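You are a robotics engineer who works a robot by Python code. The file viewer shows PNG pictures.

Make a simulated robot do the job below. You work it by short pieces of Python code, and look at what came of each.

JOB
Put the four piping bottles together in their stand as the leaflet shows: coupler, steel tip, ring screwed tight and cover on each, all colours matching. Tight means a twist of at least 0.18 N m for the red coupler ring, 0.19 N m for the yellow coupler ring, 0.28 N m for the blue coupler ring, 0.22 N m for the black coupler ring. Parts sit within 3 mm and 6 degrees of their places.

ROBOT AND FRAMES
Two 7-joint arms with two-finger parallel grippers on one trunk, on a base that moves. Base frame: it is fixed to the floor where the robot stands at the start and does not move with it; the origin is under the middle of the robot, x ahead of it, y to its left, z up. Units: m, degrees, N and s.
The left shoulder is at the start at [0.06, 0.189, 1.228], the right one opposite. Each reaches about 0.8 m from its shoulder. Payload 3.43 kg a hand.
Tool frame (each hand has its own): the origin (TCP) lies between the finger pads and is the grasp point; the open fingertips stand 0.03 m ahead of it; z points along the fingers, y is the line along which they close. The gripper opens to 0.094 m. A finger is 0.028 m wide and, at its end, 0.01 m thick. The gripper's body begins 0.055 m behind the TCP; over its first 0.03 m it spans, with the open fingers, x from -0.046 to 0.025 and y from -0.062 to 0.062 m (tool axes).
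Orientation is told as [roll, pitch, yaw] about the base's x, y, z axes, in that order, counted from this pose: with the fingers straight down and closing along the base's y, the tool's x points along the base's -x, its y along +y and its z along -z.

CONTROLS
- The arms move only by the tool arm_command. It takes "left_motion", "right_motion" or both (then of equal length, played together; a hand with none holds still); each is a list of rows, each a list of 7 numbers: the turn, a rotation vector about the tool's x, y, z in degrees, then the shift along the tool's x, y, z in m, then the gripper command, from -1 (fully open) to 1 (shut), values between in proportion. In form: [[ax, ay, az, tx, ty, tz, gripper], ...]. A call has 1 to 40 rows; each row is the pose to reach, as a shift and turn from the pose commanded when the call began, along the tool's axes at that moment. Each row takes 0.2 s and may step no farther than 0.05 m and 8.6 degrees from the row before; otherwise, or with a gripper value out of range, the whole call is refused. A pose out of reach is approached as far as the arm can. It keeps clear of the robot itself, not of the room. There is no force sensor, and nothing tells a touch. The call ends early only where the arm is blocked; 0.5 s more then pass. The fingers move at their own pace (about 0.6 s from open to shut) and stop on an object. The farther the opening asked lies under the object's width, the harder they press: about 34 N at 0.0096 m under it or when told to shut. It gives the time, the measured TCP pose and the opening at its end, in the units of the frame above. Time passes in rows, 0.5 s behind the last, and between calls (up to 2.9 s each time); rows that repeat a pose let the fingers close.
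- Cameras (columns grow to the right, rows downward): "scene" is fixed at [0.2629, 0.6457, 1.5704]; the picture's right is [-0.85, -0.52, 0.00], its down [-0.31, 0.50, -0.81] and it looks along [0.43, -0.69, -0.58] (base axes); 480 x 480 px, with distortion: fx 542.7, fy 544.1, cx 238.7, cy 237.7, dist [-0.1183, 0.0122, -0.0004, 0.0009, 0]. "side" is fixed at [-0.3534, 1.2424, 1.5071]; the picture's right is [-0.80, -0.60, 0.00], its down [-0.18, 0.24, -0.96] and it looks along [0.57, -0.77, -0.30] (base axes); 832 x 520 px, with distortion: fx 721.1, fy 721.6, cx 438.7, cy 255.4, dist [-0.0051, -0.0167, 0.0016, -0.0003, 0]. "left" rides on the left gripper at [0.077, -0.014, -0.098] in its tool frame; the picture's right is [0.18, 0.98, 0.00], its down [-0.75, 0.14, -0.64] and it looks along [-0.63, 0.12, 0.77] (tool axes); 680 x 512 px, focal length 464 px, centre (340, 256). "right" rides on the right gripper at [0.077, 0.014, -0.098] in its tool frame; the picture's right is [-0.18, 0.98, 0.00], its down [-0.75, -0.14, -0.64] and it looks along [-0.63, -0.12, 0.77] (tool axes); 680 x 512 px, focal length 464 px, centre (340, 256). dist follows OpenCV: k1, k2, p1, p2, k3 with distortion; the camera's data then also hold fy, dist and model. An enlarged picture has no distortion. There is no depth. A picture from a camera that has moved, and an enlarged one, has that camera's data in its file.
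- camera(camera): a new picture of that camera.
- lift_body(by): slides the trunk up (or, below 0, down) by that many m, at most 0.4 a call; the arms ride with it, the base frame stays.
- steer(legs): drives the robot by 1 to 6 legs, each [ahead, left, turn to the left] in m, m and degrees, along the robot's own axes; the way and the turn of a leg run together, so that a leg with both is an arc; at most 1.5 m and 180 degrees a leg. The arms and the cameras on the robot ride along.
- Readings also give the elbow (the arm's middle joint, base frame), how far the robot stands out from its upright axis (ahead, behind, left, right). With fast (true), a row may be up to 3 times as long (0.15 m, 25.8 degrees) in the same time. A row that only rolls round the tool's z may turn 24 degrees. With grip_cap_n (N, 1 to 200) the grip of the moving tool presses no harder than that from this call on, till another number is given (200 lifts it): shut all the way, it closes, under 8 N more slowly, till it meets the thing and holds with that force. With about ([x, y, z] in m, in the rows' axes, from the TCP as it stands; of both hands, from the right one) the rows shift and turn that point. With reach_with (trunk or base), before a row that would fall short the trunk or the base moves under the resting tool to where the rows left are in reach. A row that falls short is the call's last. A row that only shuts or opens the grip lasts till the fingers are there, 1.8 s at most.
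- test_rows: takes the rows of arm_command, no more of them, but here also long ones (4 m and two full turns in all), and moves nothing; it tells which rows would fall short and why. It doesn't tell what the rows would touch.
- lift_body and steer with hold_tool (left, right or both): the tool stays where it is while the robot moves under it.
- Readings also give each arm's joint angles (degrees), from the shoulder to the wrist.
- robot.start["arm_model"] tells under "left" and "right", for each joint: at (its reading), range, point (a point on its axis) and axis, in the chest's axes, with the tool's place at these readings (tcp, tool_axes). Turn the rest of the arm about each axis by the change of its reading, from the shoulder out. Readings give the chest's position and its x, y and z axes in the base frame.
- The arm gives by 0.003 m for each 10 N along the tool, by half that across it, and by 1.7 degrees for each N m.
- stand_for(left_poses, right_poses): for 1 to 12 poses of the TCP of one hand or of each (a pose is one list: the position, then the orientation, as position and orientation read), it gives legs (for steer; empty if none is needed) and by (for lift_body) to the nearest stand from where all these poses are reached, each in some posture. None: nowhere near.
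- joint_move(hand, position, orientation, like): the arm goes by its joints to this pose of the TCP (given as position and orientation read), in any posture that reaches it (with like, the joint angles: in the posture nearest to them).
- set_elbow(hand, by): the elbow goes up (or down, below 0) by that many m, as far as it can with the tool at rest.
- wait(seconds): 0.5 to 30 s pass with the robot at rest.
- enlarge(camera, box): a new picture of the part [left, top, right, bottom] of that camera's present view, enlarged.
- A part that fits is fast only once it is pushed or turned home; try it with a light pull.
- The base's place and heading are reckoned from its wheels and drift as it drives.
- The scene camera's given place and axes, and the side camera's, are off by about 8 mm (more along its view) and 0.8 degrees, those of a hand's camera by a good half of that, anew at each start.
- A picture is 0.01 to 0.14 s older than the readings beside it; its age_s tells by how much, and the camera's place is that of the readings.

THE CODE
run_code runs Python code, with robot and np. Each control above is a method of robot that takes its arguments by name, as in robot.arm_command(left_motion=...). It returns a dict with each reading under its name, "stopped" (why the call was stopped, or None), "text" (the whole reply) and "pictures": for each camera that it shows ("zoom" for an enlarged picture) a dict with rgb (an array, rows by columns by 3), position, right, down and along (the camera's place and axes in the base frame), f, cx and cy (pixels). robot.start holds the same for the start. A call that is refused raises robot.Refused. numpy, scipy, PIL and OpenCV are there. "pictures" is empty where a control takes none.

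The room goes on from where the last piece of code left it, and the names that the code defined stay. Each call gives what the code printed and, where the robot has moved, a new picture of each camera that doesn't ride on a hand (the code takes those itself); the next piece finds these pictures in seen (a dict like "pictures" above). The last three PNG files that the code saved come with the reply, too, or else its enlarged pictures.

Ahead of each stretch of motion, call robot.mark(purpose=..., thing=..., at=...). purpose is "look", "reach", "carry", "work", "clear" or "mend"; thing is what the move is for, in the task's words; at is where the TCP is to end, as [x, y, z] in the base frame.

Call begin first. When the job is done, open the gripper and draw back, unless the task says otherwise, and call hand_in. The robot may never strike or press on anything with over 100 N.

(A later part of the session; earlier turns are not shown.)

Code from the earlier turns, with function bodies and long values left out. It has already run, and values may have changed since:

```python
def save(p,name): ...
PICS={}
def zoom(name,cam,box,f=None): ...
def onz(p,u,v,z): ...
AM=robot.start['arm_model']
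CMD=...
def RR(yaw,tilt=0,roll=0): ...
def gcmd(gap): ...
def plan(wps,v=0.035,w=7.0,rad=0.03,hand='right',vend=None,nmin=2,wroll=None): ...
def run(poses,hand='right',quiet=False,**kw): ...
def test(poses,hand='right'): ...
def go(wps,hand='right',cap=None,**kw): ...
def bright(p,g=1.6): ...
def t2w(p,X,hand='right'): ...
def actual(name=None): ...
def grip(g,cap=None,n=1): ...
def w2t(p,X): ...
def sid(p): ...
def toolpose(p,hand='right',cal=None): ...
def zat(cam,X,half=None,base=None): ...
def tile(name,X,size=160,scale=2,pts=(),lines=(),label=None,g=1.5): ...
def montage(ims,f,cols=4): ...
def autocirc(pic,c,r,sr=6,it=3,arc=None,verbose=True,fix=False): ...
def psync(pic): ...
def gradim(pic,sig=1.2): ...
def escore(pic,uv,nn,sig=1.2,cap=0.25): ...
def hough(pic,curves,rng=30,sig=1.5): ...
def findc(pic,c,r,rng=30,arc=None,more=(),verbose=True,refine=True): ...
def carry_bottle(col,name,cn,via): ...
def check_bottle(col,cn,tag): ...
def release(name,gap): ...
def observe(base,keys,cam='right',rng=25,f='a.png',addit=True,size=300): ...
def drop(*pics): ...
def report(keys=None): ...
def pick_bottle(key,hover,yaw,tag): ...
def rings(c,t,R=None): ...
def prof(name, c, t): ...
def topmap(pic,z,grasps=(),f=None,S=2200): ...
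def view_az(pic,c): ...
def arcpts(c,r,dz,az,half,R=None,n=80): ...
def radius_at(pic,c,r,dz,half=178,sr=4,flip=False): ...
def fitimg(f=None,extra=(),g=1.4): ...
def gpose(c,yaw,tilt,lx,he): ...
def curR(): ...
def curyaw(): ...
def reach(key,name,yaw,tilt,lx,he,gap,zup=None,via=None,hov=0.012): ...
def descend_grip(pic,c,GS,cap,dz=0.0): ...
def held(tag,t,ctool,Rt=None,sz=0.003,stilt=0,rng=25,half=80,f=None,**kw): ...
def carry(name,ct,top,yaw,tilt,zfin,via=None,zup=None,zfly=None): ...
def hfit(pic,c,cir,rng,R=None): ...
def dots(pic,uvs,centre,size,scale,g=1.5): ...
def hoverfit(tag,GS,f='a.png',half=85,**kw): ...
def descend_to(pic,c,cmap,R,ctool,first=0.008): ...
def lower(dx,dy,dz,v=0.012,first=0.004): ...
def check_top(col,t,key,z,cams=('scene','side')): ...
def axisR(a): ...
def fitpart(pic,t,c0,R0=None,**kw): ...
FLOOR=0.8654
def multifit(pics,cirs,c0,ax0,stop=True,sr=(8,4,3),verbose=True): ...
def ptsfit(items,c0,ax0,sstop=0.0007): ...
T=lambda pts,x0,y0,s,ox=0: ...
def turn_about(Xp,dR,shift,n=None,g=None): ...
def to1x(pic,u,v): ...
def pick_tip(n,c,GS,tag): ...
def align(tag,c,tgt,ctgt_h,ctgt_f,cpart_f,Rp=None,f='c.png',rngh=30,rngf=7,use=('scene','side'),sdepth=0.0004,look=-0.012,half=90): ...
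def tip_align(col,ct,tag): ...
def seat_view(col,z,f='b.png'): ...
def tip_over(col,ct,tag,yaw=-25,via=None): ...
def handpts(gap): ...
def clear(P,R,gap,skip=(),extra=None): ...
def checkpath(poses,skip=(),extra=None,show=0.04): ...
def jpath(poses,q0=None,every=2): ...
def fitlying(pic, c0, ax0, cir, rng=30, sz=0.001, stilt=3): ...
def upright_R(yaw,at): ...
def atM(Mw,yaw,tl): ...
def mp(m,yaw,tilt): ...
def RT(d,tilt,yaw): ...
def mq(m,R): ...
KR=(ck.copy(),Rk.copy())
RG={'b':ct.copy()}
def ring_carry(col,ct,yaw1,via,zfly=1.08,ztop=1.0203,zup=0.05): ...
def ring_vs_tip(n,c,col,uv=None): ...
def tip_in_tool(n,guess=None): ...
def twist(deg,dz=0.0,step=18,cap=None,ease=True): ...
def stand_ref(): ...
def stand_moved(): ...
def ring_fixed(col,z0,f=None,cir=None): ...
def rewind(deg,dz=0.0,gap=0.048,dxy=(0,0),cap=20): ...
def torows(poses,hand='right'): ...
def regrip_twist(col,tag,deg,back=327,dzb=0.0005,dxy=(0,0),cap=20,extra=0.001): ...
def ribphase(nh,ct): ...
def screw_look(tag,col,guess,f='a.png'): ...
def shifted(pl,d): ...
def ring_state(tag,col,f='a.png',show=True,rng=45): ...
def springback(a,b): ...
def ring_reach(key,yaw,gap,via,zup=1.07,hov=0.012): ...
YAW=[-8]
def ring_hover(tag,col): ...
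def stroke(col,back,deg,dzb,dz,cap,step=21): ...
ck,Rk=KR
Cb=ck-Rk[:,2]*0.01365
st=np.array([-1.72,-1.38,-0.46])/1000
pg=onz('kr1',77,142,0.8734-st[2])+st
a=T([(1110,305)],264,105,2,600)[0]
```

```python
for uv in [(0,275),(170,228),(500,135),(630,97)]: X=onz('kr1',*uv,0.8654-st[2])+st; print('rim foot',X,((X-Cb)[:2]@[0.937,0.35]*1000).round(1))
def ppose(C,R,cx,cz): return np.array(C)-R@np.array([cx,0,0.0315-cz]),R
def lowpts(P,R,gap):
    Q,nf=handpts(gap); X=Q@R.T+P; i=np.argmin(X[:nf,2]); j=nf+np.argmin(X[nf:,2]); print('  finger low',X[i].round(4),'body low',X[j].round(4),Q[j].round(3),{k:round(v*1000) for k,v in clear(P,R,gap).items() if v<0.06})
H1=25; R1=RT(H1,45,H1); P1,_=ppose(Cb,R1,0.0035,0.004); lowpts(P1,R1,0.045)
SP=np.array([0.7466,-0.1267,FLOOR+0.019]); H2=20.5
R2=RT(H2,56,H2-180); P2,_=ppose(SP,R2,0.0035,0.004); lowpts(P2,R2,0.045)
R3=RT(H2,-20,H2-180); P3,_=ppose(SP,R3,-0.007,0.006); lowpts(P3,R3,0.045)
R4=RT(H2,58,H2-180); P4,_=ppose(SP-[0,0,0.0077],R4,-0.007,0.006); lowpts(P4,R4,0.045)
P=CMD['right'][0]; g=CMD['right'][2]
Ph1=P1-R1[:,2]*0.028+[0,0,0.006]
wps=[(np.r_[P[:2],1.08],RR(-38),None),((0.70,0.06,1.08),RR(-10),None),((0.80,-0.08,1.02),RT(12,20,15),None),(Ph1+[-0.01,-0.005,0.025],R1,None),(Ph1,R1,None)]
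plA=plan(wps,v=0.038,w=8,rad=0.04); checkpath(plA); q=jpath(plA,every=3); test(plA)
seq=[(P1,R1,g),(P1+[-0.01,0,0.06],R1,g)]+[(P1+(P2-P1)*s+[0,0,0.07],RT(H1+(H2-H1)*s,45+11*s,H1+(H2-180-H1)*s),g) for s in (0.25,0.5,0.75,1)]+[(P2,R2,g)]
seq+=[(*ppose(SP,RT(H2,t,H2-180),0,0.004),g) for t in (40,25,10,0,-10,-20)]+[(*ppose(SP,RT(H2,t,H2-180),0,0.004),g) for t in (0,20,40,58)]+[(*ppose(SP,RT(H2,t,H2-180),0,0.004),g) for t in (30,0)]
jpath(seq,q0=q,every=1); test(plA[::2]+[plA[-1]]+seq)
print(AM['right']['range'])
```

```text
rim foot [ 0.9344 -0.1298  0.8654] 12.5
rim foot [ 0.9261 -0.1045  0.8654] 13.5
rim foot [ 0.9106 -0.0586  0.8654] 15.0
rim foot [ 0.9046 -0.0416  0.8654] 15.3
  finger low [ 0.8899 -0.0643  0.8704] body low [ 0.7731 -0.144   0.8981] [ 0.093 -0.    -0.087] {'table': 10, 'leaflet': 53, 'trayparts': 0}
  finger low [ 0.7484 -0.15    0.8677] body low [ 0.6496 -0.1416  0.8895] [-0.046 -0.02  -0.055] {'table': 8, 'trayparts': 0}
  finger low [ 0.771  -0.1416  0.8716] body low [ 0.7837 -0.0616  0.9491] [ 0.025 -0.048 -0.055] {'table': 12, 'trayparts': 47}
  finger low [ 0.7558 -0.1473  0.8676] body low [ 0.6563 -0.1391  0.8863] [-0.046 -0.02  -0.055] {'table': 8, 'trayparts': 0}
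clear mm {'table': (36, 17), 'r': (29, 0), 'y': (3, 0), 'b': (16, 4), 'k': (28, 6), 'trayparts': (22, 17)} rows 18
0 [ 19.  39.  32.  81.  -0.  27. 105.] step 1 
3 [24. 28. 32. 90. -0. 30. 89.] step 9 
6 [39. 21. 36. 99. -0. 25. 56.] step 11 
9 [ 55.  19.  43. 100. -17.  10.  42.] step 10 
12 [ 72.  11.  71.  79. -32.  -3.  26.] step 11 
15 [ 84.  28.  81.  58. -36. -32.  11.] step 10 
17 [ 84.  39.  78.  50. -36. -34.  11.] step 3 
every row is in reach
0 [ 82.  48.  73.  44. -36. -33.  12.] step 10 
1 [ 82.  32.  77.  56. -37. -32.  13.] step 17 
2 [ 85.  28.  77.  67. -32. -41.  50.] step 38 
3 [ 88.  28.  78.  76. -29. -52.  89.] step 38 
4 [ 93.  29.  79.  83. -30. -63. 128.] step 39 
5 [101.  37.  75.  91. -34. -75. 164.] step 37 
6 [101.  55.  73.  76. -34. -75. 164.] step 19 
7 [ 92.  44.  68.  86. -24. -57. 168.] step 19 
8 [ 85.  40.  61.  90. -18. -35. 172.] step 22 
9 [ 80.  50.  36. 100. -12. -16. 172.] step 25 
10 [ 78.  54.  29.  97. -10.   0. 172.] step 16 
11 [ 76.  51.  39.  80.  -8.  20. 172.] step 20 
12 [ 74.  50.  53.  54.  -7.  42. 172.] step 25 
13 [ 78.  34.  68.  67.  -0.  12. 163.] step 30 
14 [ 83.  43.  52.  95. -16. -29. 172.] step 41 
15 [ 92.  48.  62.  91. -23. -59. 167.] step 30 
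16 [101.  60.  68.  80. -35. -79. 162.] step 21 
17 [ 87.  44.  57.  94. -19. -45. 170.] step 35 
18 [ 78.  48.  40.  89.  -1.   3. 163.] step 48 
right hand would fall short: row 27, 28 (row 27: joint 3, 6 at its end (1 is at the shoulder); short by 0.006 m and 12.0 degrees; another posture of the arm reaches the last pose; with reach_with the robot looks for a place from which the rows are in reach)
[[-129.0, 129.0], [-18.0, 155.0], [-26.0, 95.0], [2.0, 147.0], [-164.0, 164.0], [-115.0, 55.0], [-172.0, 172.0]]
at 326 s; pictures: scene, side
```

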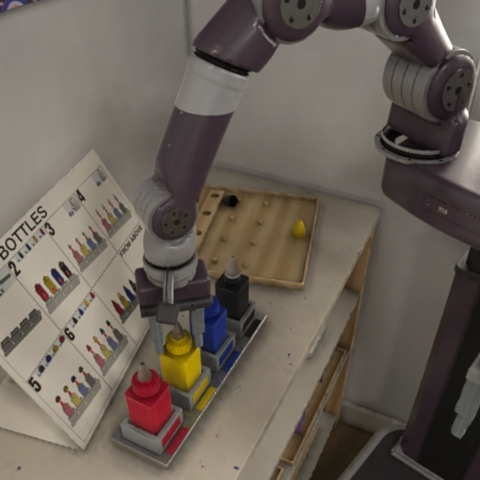

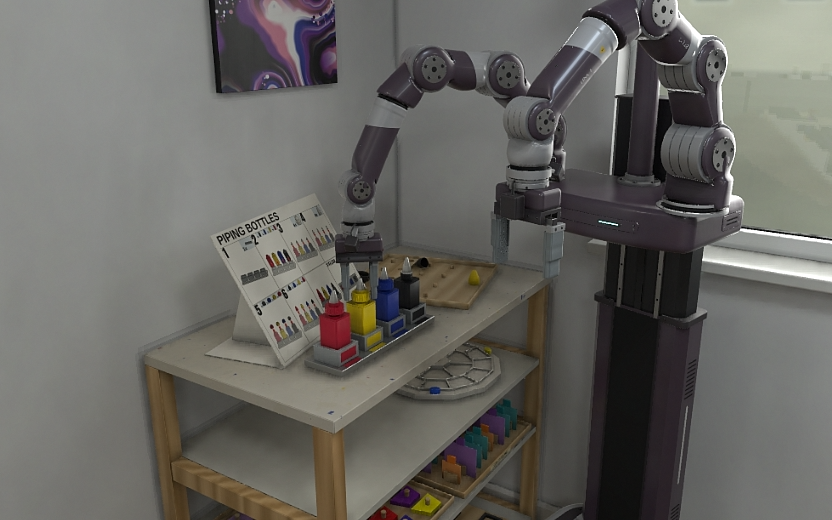

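```python
import re
def seq_for(SP,H2,t3,t2=56,t4=60):
    R2=RT(H2,t2,H2-180); P2,_=ppose(SP,R2,0.0035,0.004)
    seq=[(P1,R1,g),(P1+[-0.01,0,0.06],R1,g)]+[(P1+(P2-P1)*s+[0,0,0.06],RT(H1+(H2-H1)*s,45+(t2-45)*s,H1+(H2-180-H1)*s),g) for s in (0.33,0.66,1)]+[(P2,R2,g)]
    seq+=[(*ppose(SP,RT(H2,t,H2-180),0,0.004),g) for t in (40,25,12,t3/2,t3)]+[(*ppose(SP+[0,0,0.015],RT(H2,t,H2-180),0,0.004),g) for t in (t3,12,25,40,t4)]+[(*ppose(SP,RT(H2,t,H2-180),0,0.004),g) for t in (t4,40,20,0)]
    return seq
for sp in ([0.7466,-0.1267],[0.727,-0.134],[0.69,-0.145]):
    for H2 in (20.5,35):
        for t3 in (-15,0):
            seq=seq_for(np.r_[sp,FLOOR+0.019],H2,t3); txt=robot.test_rows(right_motion=torows(plA[1::2]+seq))['text']; print(sp,H2,t3,txt[:150])
```

```text
[0.7466, -0.1267] 20.5 -15 right hand would fall short: row 23, 25, 26, 27 (row 23: joint 3 at its end (1 is at the shoulder); short by 0.006 m and 14.0 degrees; another posture
[0.7466, -0.1267] 20.5 0 every row is in reach
[0.7466, -0.1267] 35 -15 every row is in reach
[0.7466, -0.1267] 35 0 every row is in reach
[0.727, -0.134] 20.5 -15 right hand would fall short: row 25, 26, 27 (row 25: joint 3, 6 at its end (1 is at the shoulder); short by 0.008 m and 16.0 degrees; another posture 
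[0.727, -0.134] 20.5 0 every row is in reach
[0.727, -0.134] 35 -15 every row is in reach
[0.727, -0.134] 35 0 every row is in reach
[0.69, -0.145] 20.5 -15 every row is in reach
[0.69, -0.145] 20.5 0 every row is in reach
[0.69, -0.145] 35 -15 every row is in reach
[0.69, -0.145] 35 0 every row is in reach
at 326 s; pictures: scene, side
```

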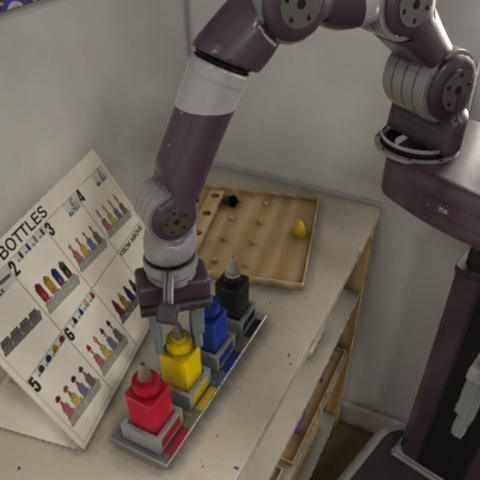

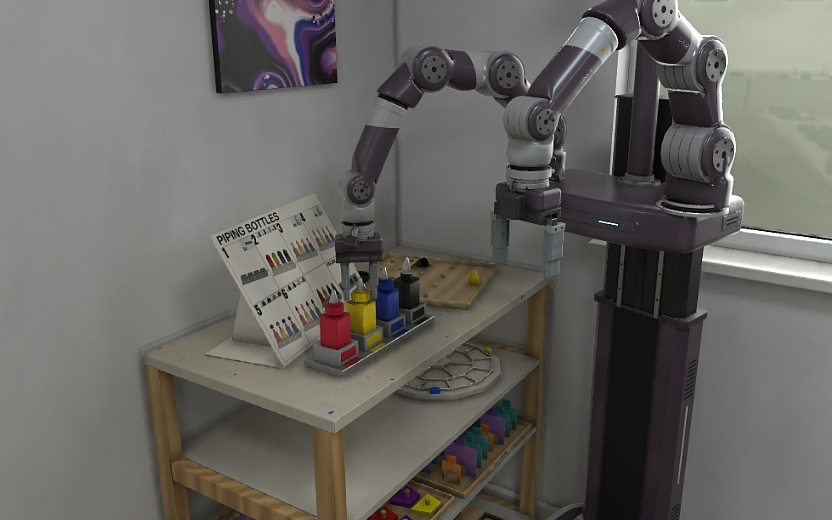

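```python
robot.mark(purpose='reach',thing='black coupler ring (upside down)',at=[float(v) for v in P1])
run(plA)
actual('v37'); save(bright(PICS['v37'],1.6),'b.png')
n=zat('right',Cb+[0,0,0.002],95,'v37')
MC=[(18.48,-21.3,178),(14.9,-21.3,178)]
ck,Rk=KR
c,Rr=fitlying(n,ck,Rk[:,2],MC,rng=45,sz=0.002,stilt=2); print(Rr[:,2]); fitimg('a.png',extra=rings(c,'rg',Rr)[2:3],g=1.8)
```

```text
t 330.1 cmd [ 0.8703 -0.0982  0.9283] [  0. -45.  25.] err mm [ 0.   1.3 -0.7] deg [-0.11  0.06  0.23] gap 0.0457 q [83.8, 36.0, 80.8, 49.2, -37.9, -33.2, 12.0] cz 1.3012
z305 tp [ 0.9071 -0.0797  0.8671] d mm [ 0.32  2.4  -0.29] tilt [2. 1.] med px 0.28 inl 0.94
[ 0.22    0.0804 -0.9722]
at 330 s; pictures: scene, side, b.png, a.png
```

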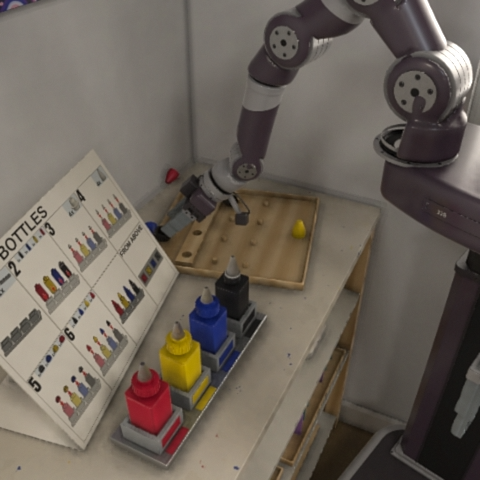

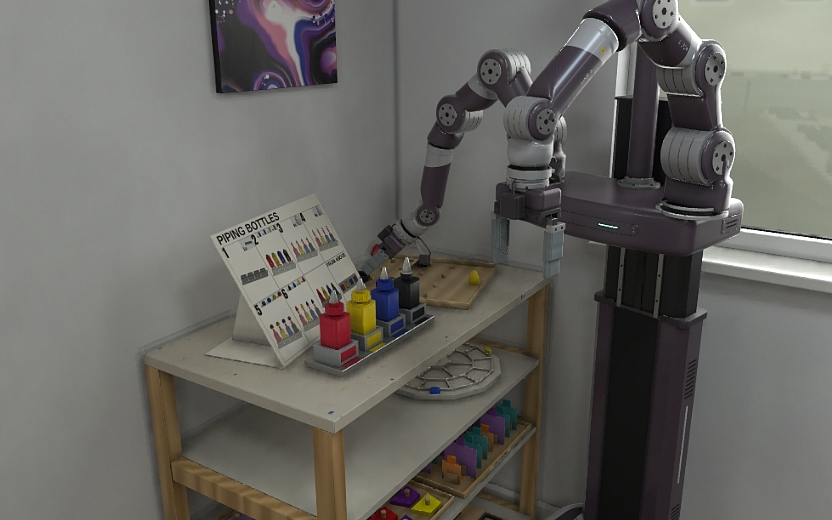

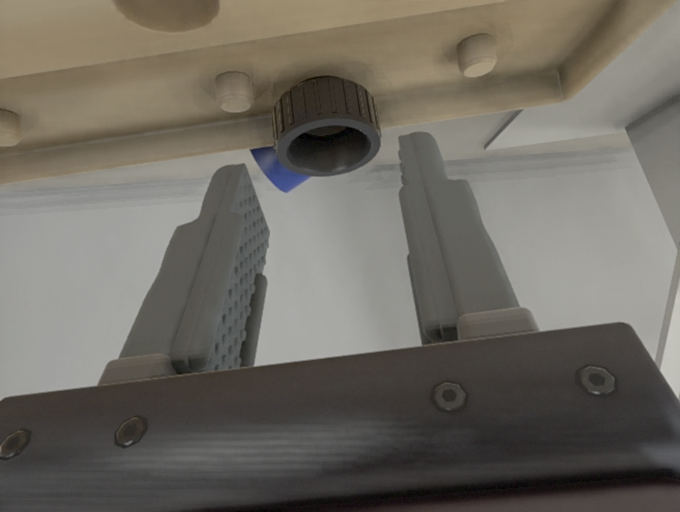

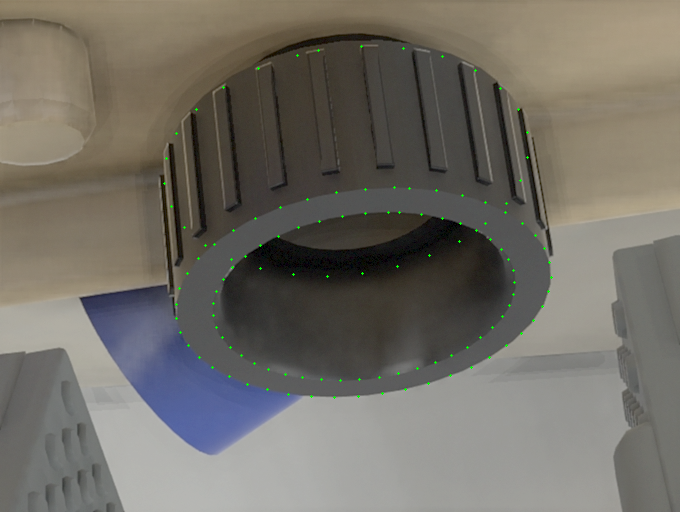

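```python
Cm=c-Rr[:,2]*0.01365; Pa,Ra=toolpose(n); Pg,_=ppose(Cm,R1,0.0035,0.004); d=Pg-Pa; print('move mm',(d*1000).round(2), 'Cm',Cm)
Ptrue=Pa+(Cb-Cm); CMD['right'][0]=Ptrue.copy()
go([(Ptrue+d-R1[:,2]*0.018+[0,0,0.002],R1,None),(Ptrue+d,None,None)],v=0.012,rad=0.005)
grip(1.0,12)
def held_k(tag,ctool,atool,cir=MC,rng=30,f='a.png'):
    actual(tag); P,R=toolpose(tag); c0=t2w(tag,ctool); a0=R@atool; n=zat('right',c0-a0*0.0136,95,tag)
    c,Rr=fitlying(n,c0,a0,cir,rng=rng,sz=0.002,stilt=3); fitimg(f,extra=rings(c,'rg',Rr)[2:3],g=1.8)
    ct=w2t(n,c); at=R.T@Rr[:,2]; cb=ct-at*0.01365; print('top in tool',(ct*1000).round(2),'axis',at.round(3),'body centre',(cb*1000).round(2)); return ct,at,cb
at0=R1.T@Rr[:,2]
ct,at,cb=held_k('v38',np.array([0.0035,0,0.0275])+at0*0.01365,at0)
save(bright(PICS['v38'],1.6),'b.png')
```

```text
move mm [ 18.67   8.59 -24.35] Cm [ 0.9041 -0.0808  0.8804]
t 331.4 cmd [ 0.8882 -0.0899  0.9025] [  0. -45.  25.] err mm [-1.1  1.   0.4] deg [-0.11  0.06  0.13] gap 0.0457 q [82.1, 45.6, 76.0, 42.9, -37.1, -31.8, 13.1] cz 1.3012
t 332.7 cmd [ 0.8882 -0.0899  0.9025] [  0. -45.  25.] err mm [0.2 0.7 0.9] deg [-0.19  0.24  0.23] gap 0.0359 q [82.1, 45.4, 75.9, 43.2, -37.2, -31.5, 13.2] cz 1.3012
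z306 tp [ 0.9064 -0.0791  0.8692] d mm [0.19 0.1  0.24] tilt [ 0.4 -0.3] med px 0.26 inl 0.93
top in tool [10.31 -0.26 39.11] axis [ 0.516 -0.016  0.857] body centre [ 3.27 -0.05 27.42]
at 333 s; pictures: scene, side, a.png, b.png
```

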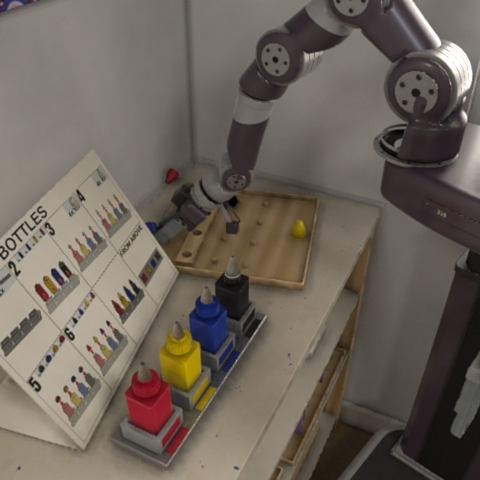

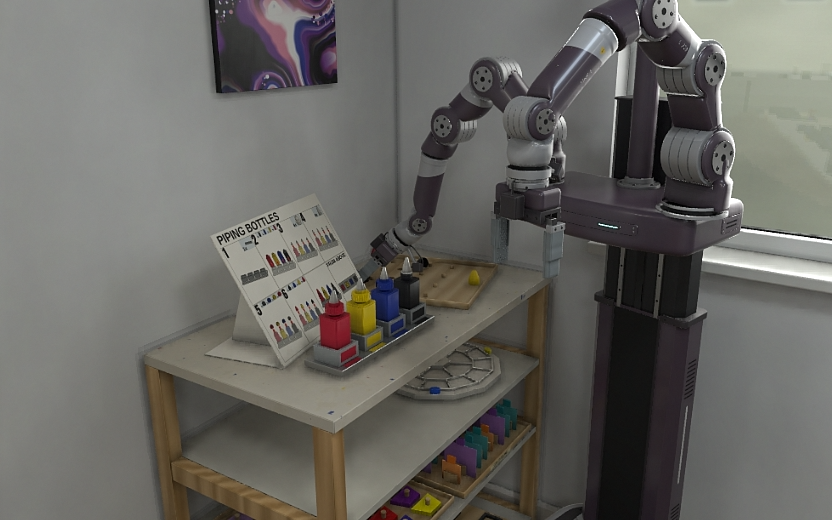

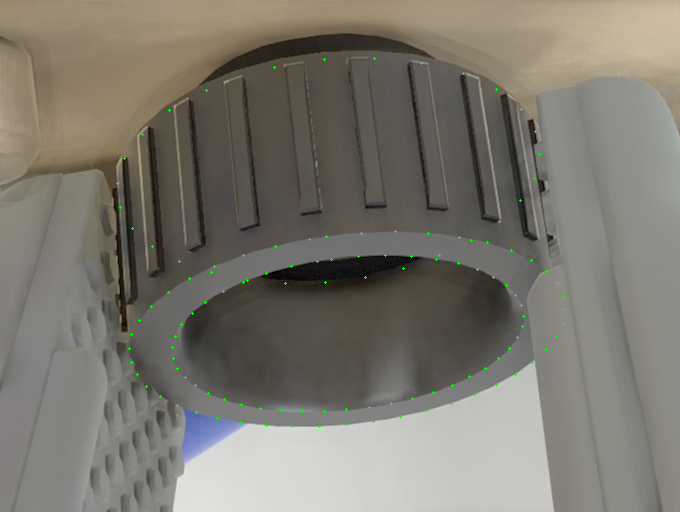

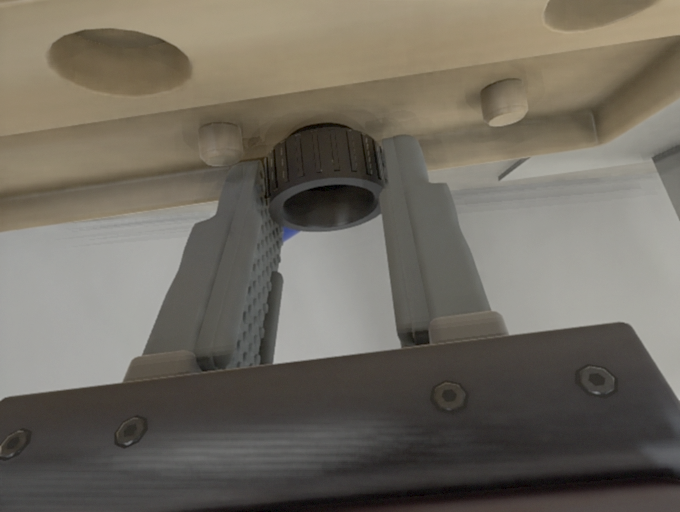

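```python
SP=np.array([0.738,-0.130,FLOOR+0.0188]); H2=35
R2=RT(H2,57.5,H2-180); P2=SP-R2@cb; print('axis at set-down',R2@at); lowpts(P2,R2,0.045)
robot.mark(purpose='mend',thing='black coupler ring (turn it onto its side)',at=[float(v) for v in P2])
P=CMD['right'][0]; go([(P+[-0.004,-0.002,0.012],None,None)],v=0.01)
ct,at,cb=held_k('v39',ct,at,rng=15)
P=CMD['right'][0]; P2=SP-R2@cb
wps=[(P+(P2-P)*s+[0,0,h],RT(H1+(H2-H1)*r,45+12.5*r,H1+(H2-180-H1)*r),None) for s,r,h in ((0.1,0.06,0.03),(0.4,0.35,0.055),(0.72,0.68,0.055),(0.97,0.97,0.028),(1,1,0.008))]
pl=plan(wps,v=0.03,w=8.2,rad=0.03); checkpath(pl); test(pl)
print(min(((handpts(0.036)[0]@r.T+p)[handpts(0.036)[1]:,2].min(),i) for i,(p,r,_) in enumerate(pl)))
g=1.0
seq=[(P2,R2,g)]+[(*ppose(SP,RT(H2,t,H2-180),0,0.004),g) for t in (40,25,12,0,-8,-15)]+[(*ppose(SP+[0,0,0.015],RT(H2,t,H2-180),0,0.004),g) for t in (-15,0,12,25,40,60)]+[(*ppose(SP,RT(H2,t,H2-180),0,0.004),g) for t in (60,40,20,0)]
test(pl[1::2]+seq)
save(bright(PICS['v39'],1.6),'b.png')
```

```text
axis at set-down [ 0.8098  0.5862 -0.0255]
  finger low [ 0.7462 -0.1518  0.8674] body low [ 0.6479 -0.1687  0.8869] [-0.046 -0.02  -0.055] {'table': 7, 'trayparts': 0}
t 334.0 cmd [ 0.8842 -0.0919  0.9145] [ -0. -45.  25.] err mm [-0.1  2.1  0.7] deg [-0.19  0.24  0.23] gap 0.0359 q [82.4, 41.5, 77.3, 45.8, -37.4, -31.6, 13.1] cz 1.3012
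z307 tp [ 0.9028 -0.0821  0.8803] d mm [ 0.06  0.03 -0.01] tilt [ 0. -0.] med px 0.25 inl 0.94
top in tool [10.27 -0.26 39.17] axis [ 0.515 -0.015  0.857] body centre [ 3.23 -0.05 27.47]
clear mm {'table': (15, 23), 'trayparts': (0, 22)} rows 24
every row is in reach
(np.float64(0.8949876743291886), 23)
every row is in reach
at 334 s; pictures: scene, side, a.png, b.png
```

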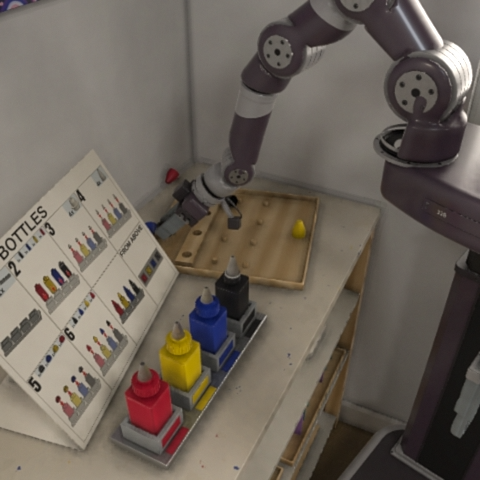

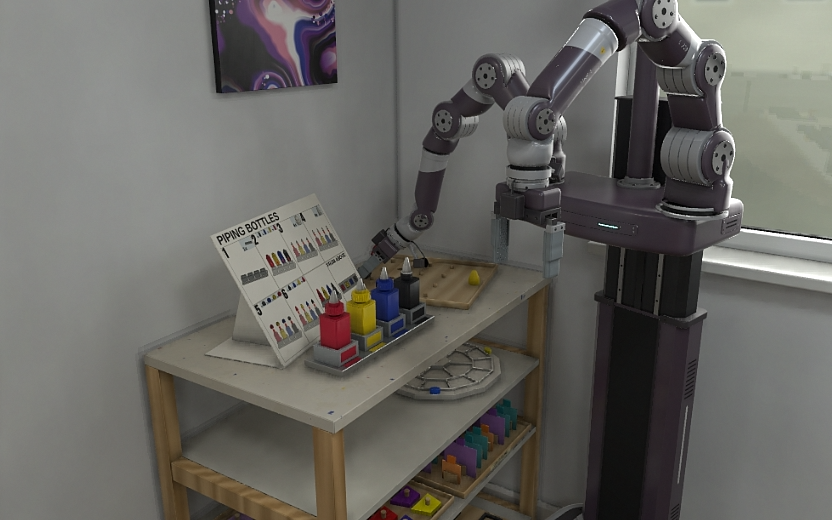

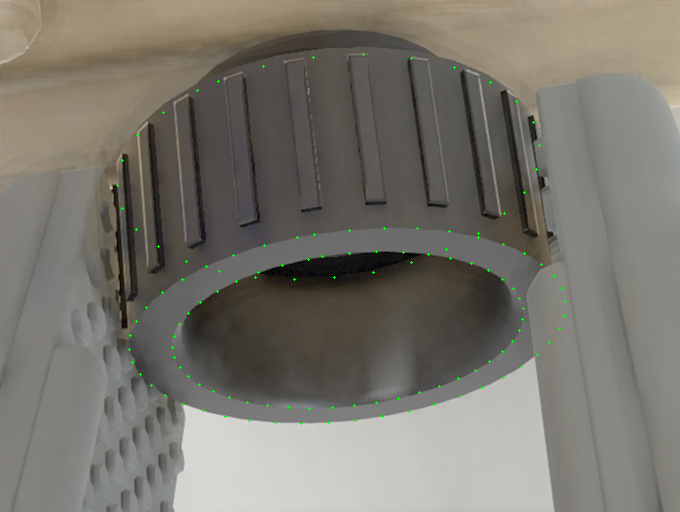

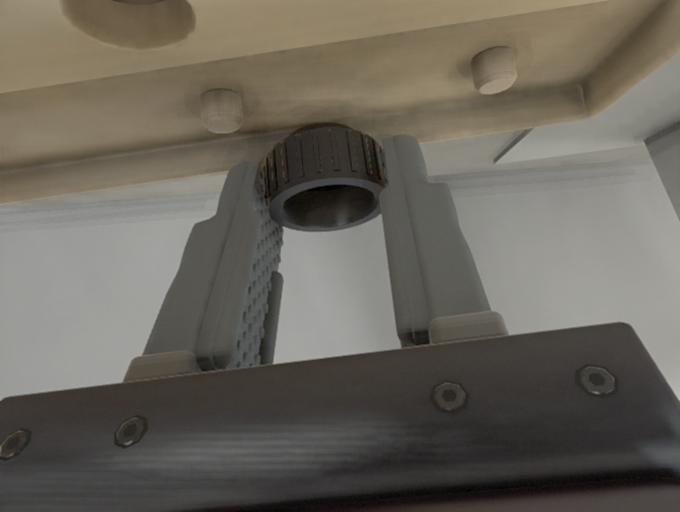

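```python
run(pl)
ct,at,cb=held_k('v40',ct,at,rng=15); save(bright(PICS['v40'],1.6),'b.png')
Cw=t2w('v40',cb); print('ring centre by arm',Cw)
n1=zat('scene',Cw,25); n2=zat('side',Cw,45); Pa,Ra=toolpose('v40'); top=t2w('v40',ct); Rw=axisR(Ra@at)
montage([tile(n1,Cw,400,1.4,lines=rings(top,'rg',Rw),g=1.8),tile(n2,Cw,280,2,lines=rings(top,'rg',Rw),g=1.8)],'c.png')
```

```text
t 339.8 cmd [ 0.7176 -0.1443  0.9042] [   0.    57.5 -145. ] err mm [-1.3 -1.6  0.7] deg [-0.22  0.21  0.02] gap 0.0359 q [114.0, 53.6, 67.1, 79.5, -58.6, -66.4, 159.4] cz 1.2999
z308 tp [ 0.748  -0.1211  0.8937] d mm [-0.06 -0.08  0.12] tilt [0.1 0.1] med px 0.25 inl 0.94
top in tool [10.31 -0.23 39.03] axis [ 0.515 -0.015  0.857] body centre [ 3.28 -0.02 27.33]
ring centre by arm [ 0.737  -0.1291  0.8941]
at 340 s; pictures: scene, side, a.png, b.png, c.png
```

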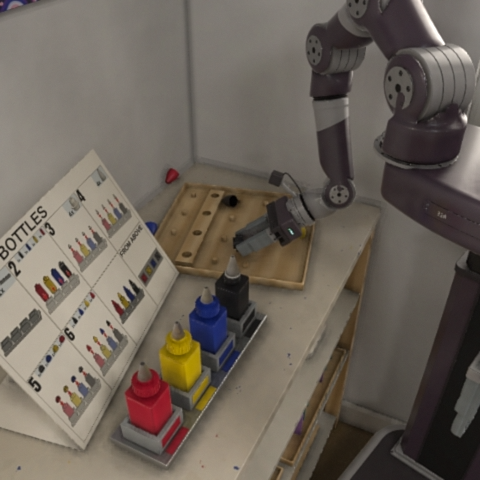

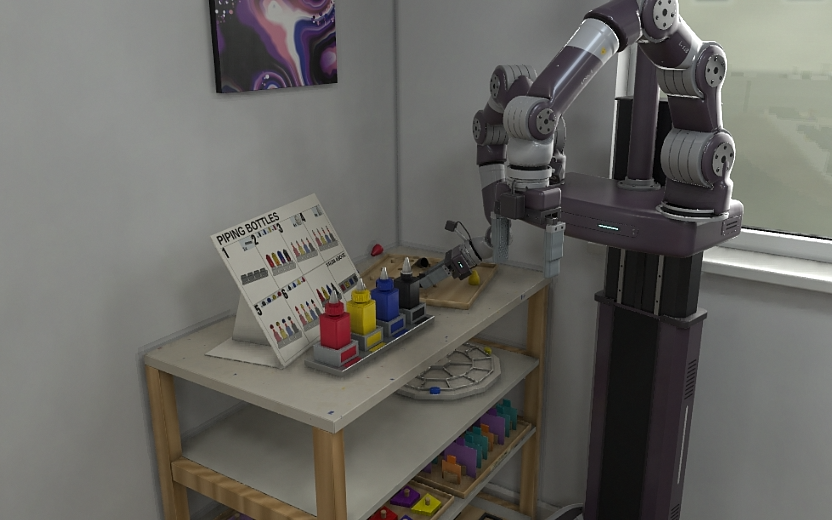

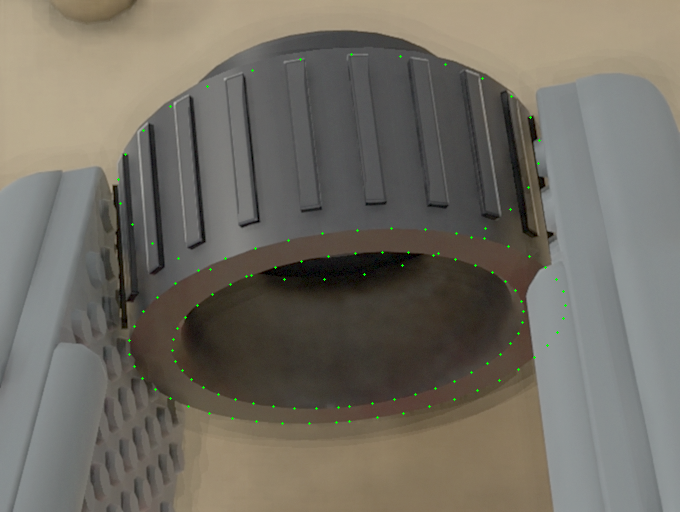

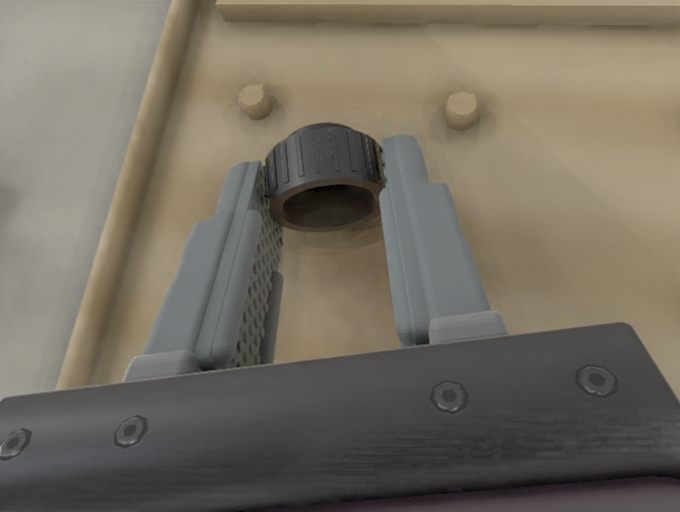

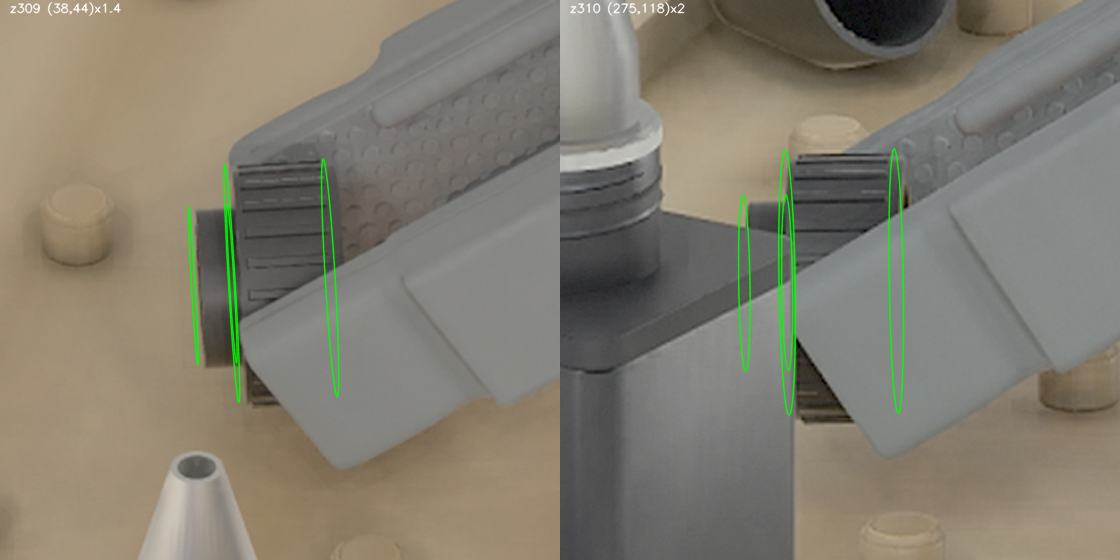

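```python
lower(0,0,0.0097,v=0.005,first=0.002)
P=CMD['right'][0]
grip(gcmd(0.044))
ct,at,cb=held_k('v41',ct,at,rng=40); save(bright(PICS['v41'],1.6),'b.png')
Cw=t2w('v41',cb); Pa,Ra=toolpose('v41'); print('ring centre by arm',Cw,'axis',Ra@at)
n1=zat('scene',Cw,25); n2=zat('side',Cw,45); top=t2w('v41',ct); Rw=axisR(Ra@at)
montage([tile(n1,Cw,400,1.4,lines=rings(top,'rg',Rw),g=1.8),tile(n2,Cw,280,2,lines=rings(top,'rg',Rw),g=1.8)],'c.png')
```

```text
t 340.9 cmd [ 0.7176 -0.1443  0.8945] [   0.    57.5 -145. ] err mm [0.4 0.1 2.1] deg [-0.17  0.25  0.1 ] gap 0.0359 q [113.6, 55.8, 66.6, 77.7, -58.5, -66.4, 159.6] cz 1.2999
t 341.5 cmd [ 0.7176 -0.1443  0.8945] [   0.    57.5 -145. ] err mm [-0.   0.4  2.2] deg [-0.17  0.25  0.1 ] gap 0.0439 q [113.6, 55.8, 66.6, 77.8, -58.4, -66.4, 159.6] cz 1.2999
z311 tp [ 0.7497 -0.1231  0.8843] d mm [-0.1  -2.34 -0.62] tilt [-0.   0.1] med px 1.2 inl 0.5
top in tool [ 9.06  1.68 38.23] axis [ 0.514 -0.015  0.858] body centre [ 2.05  1.89 26.52]
ring centre by arm [ 0.7387 -0.1311  0.8848] axis [ 0.8088  0.5871 -0.0343]
at 342 s; pictures: scene, side, a.png, b.png, c.png
```

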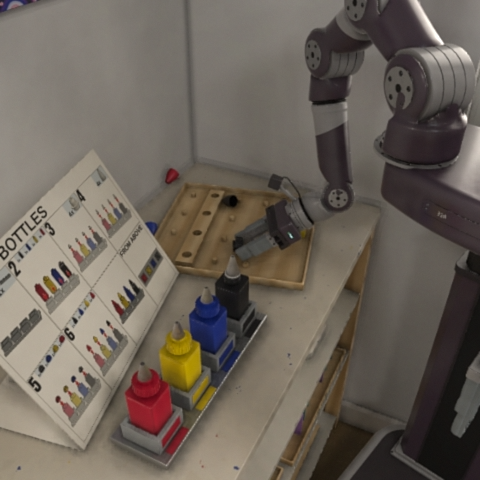

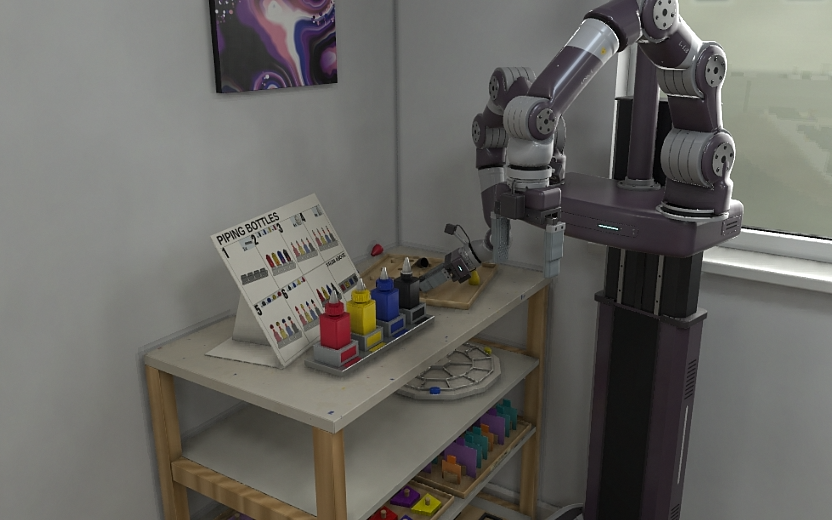

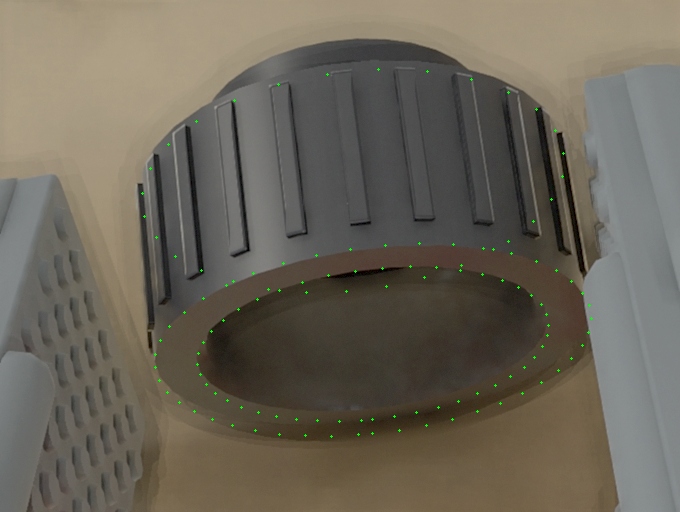

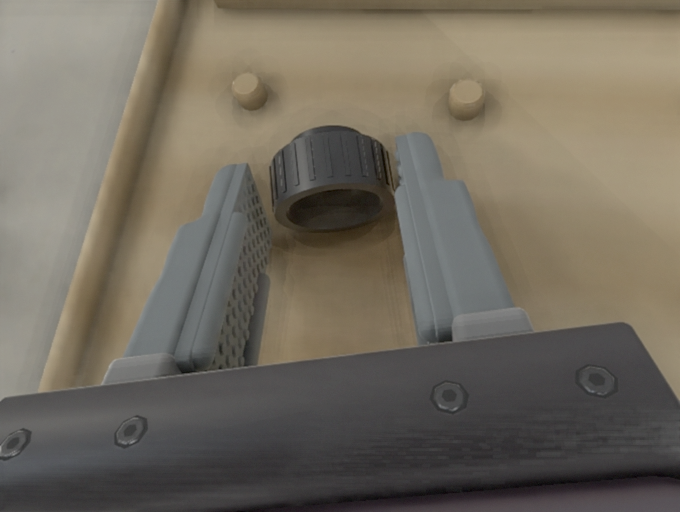

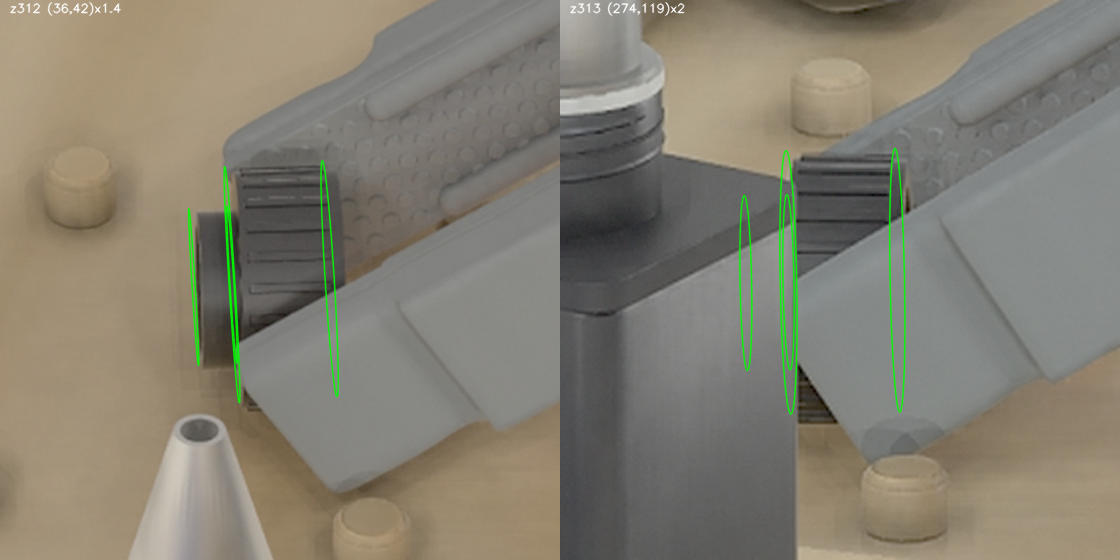

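```python
SP=np.array([0.7382,-0.1314,0.8842]); T3=-17; T4=61
def pivot(C,H,t0,t1,c0,c1,g0,g1,step=7.5,lift=0.0,yaw=None,dC=(0,0,0)):
    N=int(np.ceil(abs(t1-t0)/step))+2; tt=np.linspace(0,N,400); sp=np.minimum(1,np.minimum(tt/2,(N-tt)/2)); cs=np.r_[0,np.cumsum((sp[1:]+sp[:-1])/2)]; cs/=cs[-1]; out=[]
    for s in np.interp(np.arange(1,N+1),tt,cs):
        R=RT(H,t0+(t1-t0)*s,H-180 if yaw is None else yaw); cc=np.array(c0)+(np.array(c1)-np.array(c0))*s
        out.append((np.array(C)+np.array(dC)*s+[0,0,lift*min(1,np.sin(np.pi*s)*2)]-R@cc,R,g0+(g1-g0)*min(1,s*4)))
    return out
P,R,g=CMD['right']; c0=R.T@(SP-P); print(c0)
pl=pivot(SP,H2,57.5,T3,c0,[-0.007,0,0.0255],g,gcmd(0.048),lift=0.003)
print([round((handpts(0.048)[0]@r.T+p)[:,2].min(),4) for p,r,_ in pl])
pl2=pivot(SP,H2,T3,T4,[-0.007,0,0.0255],[-0.007,0,0.0255],1,1,lift=0.012)
txt=robot.test_rows(right_motion=torows(pl+pl2))['text']; print(txt)
if 'every row' in txt:
    robot.mark(purpose='mend',thing='black coupler ring (grip it anew from the collar side)',at=[float(v) for v in pl[-1][0]])
    run(pl)
    aw=np.array([np.cos(np.radians(H2+1)),np.sin(np.radians(H2+1)),0]); R3=CMD['right'][1]; at=R3.T@aw
    RC=[(10.31,0,178),(12.45,0,178),(18.48,-6,100)]
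    ct,at,cb=held_k('v42',np.array([-0.007,0,0.0255])+at*0.01365,at,cir=RC,rng=40); save(bright(PICS['v42'],1.6),'b.png')
```

```text
[0.0043 0.0012 0.026 ]
[np.float64(0.8667), np.float64(0.8693), np.float64(0.8722), np.float64(0.874), np.float64(0.8758), np.float64(0.8774), np.float64(0.879), np.float64(0.8804), np.float64(0.8806), np.float64(0.8769), np.float64(0.8735), np.float64(0.8723)]
every row is in reach
t 344.3 cmd [ 0.7498 -0.1233  0.9065] [   0.  -17. -145.] err mm [-0.8  1.4  2. ] deg [0.04 0.27 0.04] gap 0.0489 q [72.6, 63.1, 16.2, 91.5, -17.6, 25.6, 169.8] cz 1.2983
z314 tp [ 0.7485 -0.122   0.8837] d mm [ 0.17 -2.11 -2.11] tilt [-0.  0.] med px 0.49 inl 0.89
top in tool [ 5.65  1.6  23.83] axis [ 0.956 -0.017 -0.292] body centre [-7.41  1.83 27.81]
at 344 s; pictures: scene, side, a.png, b.png
```

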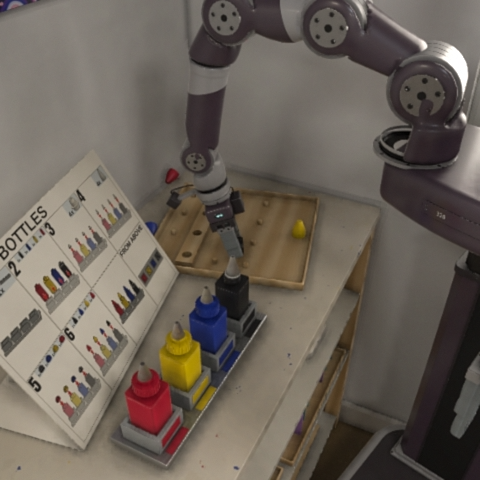

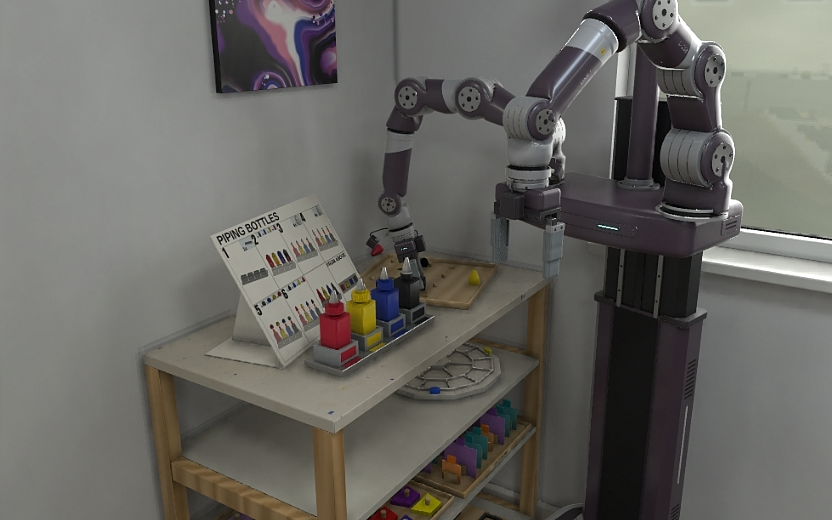

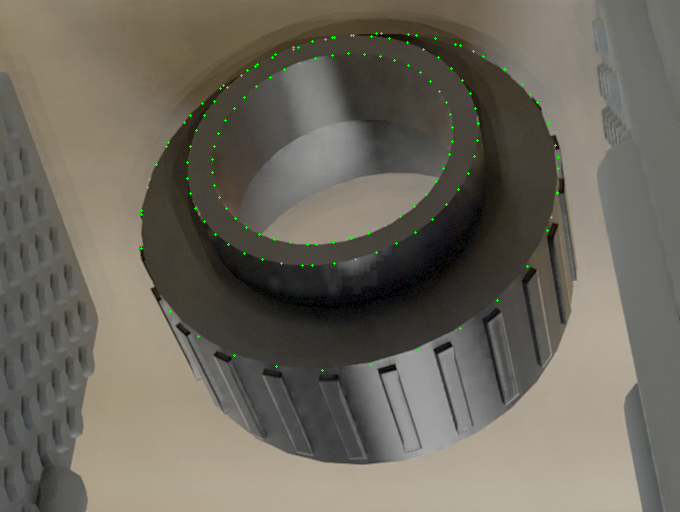

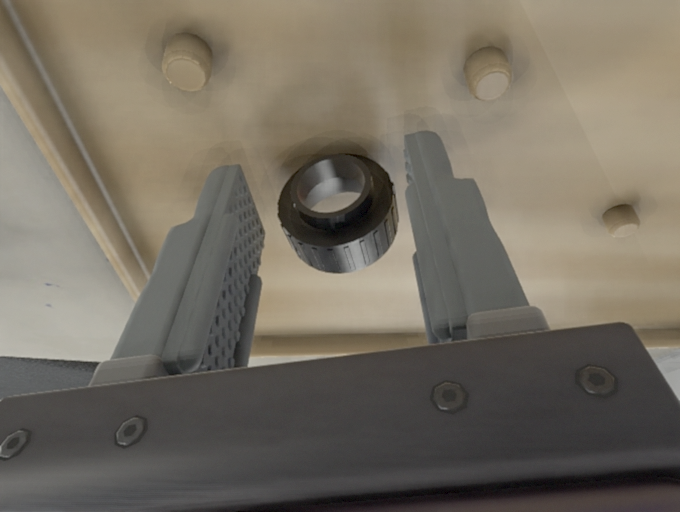

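```python
P,R,g=CMD['right']; Pn=P+R@np.array([0.0004,0.0016,0.0018])
run([(Pn,R,g),(Pn,R,1.0)],grip_cap_n=12)
ct,at,cb=held_k('v43',ct-[0.0004,0.0016,0.0018],at,cir=RC,rng=40,f='c.png')
P,R,g=CMD['right']; C=P+R@cb
R4=RT(H2,T4,H2-180); a4=R4@at; res=np.degrees(np.arccos(a4[2])); h=0.00765*a4[2]+0.0185*np.sqrt(1-a4[2]**2); print('residual lean',res,'centre height',h)
dC=np.array([0,0,FLOOR+h+0.005-C[2]]); print(C,dC)
pl=pivot(C,H2,T3,T4,cb,cb,1,1,lift=0.012,dC=dC)
print([round((handpts(0.036)[0]@r.T+p)[:,2].min(),4) for p,r,_ in pl])
txt=robot.test_rows(right_motion=torows(pl))['text']; print(txt)
if 'every row' in txt and res<20:
    robot.mark(purpose='mend',thing='black coupler ring (set it upright)',at=[float(v) for v in pl[-1][0]-[0,0,0.005]])
    run(pl)
    ct,at,cb=held_k('v44',ct,at,cir=RC,rng=20)
    Cw=t2w('v44',cb); Pa,Ra=toolpose('v44'); print('ring centre by arm',Cw,'axis',Ra@at)
    n1=zat('scene',Cw,25); n2=zat('side',Cw,45); top=t2w('v44',ct); Rw=axisR(Ra@at)
    montage([tile(n1,Cw,400,1.4,lines=rings(top,'rg',Rw),g=1.8),tile(n2,Cw,280,2,lines=rings(top,'rg',Rw),g=1.8)],'b.png')
```

```text
t 345.8 cmd [ 0.7506 -0.1247  0.9047] [   0.  -17. -145.] err mm [0.8 1.  3.2] deg [0.16 0.11 0.14] gap 0.0351 q [72.8, 63.4, 16.2, 91.1, -17.8, 25.5, 169.7] cz 1.2988
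z315 tp [ 0.7504 -0.1245  0.8833] d mm [-0.3  -0.44 -0.7 ] tilt [ 0.3 -0.3] med px 0.95 inl 0.62
top in tool [ 4.98  0.18 22.85] axis [ 0.954 -0.017 -0.298] body centre [-8.05  0.42 26.92]
residual lean 11.677091151397786 centre height 0.011235995583013445
[ 0.7381 -0.134   0.8813] [0.     0.     0.0003]
[np.float64(0.8728), np.float64(0.8798), np.float64(0.8877), np.float64(0.8884), np.float64(0.8878), np.float64(0.8872), np.float64(0.8868), np.float64(0.8865), np.float64(0.8862), np.float64(0.8861), np.float64(0.8809), np.float64(0.8759), np.float64(0.8742)]
every row is in reach
t 348.8 cmd [ 0.7217 -0.1449  0.9017] [   0.   61. -145.] err mm [ 0.8 -1.5  1.9] deg [0.08 0.06 0.07] gap 0.0351 q [115.0, 78.1, 29.8, 102.7, -58.0, -74.8, 150.4] cz 1.3041
z316 tp [ 0.7405 -0.1296  0.8954] d mm [ 0.41  0.43 -1.  ] tilt [1.2 0.6] med px 0.33 inl 0.89
top in tool [ 4.38  0.07 23.84] axis [ 0.953  0.005 -0.302] body centre [-8.63  0.   27.96]
ring centre by arm [ 0.7382 -0.1311  0.882 ] axis [0.1689 0.1106 0.9794]
at 349 s; pictures: scene, side, c.png, a.png, b.png
```

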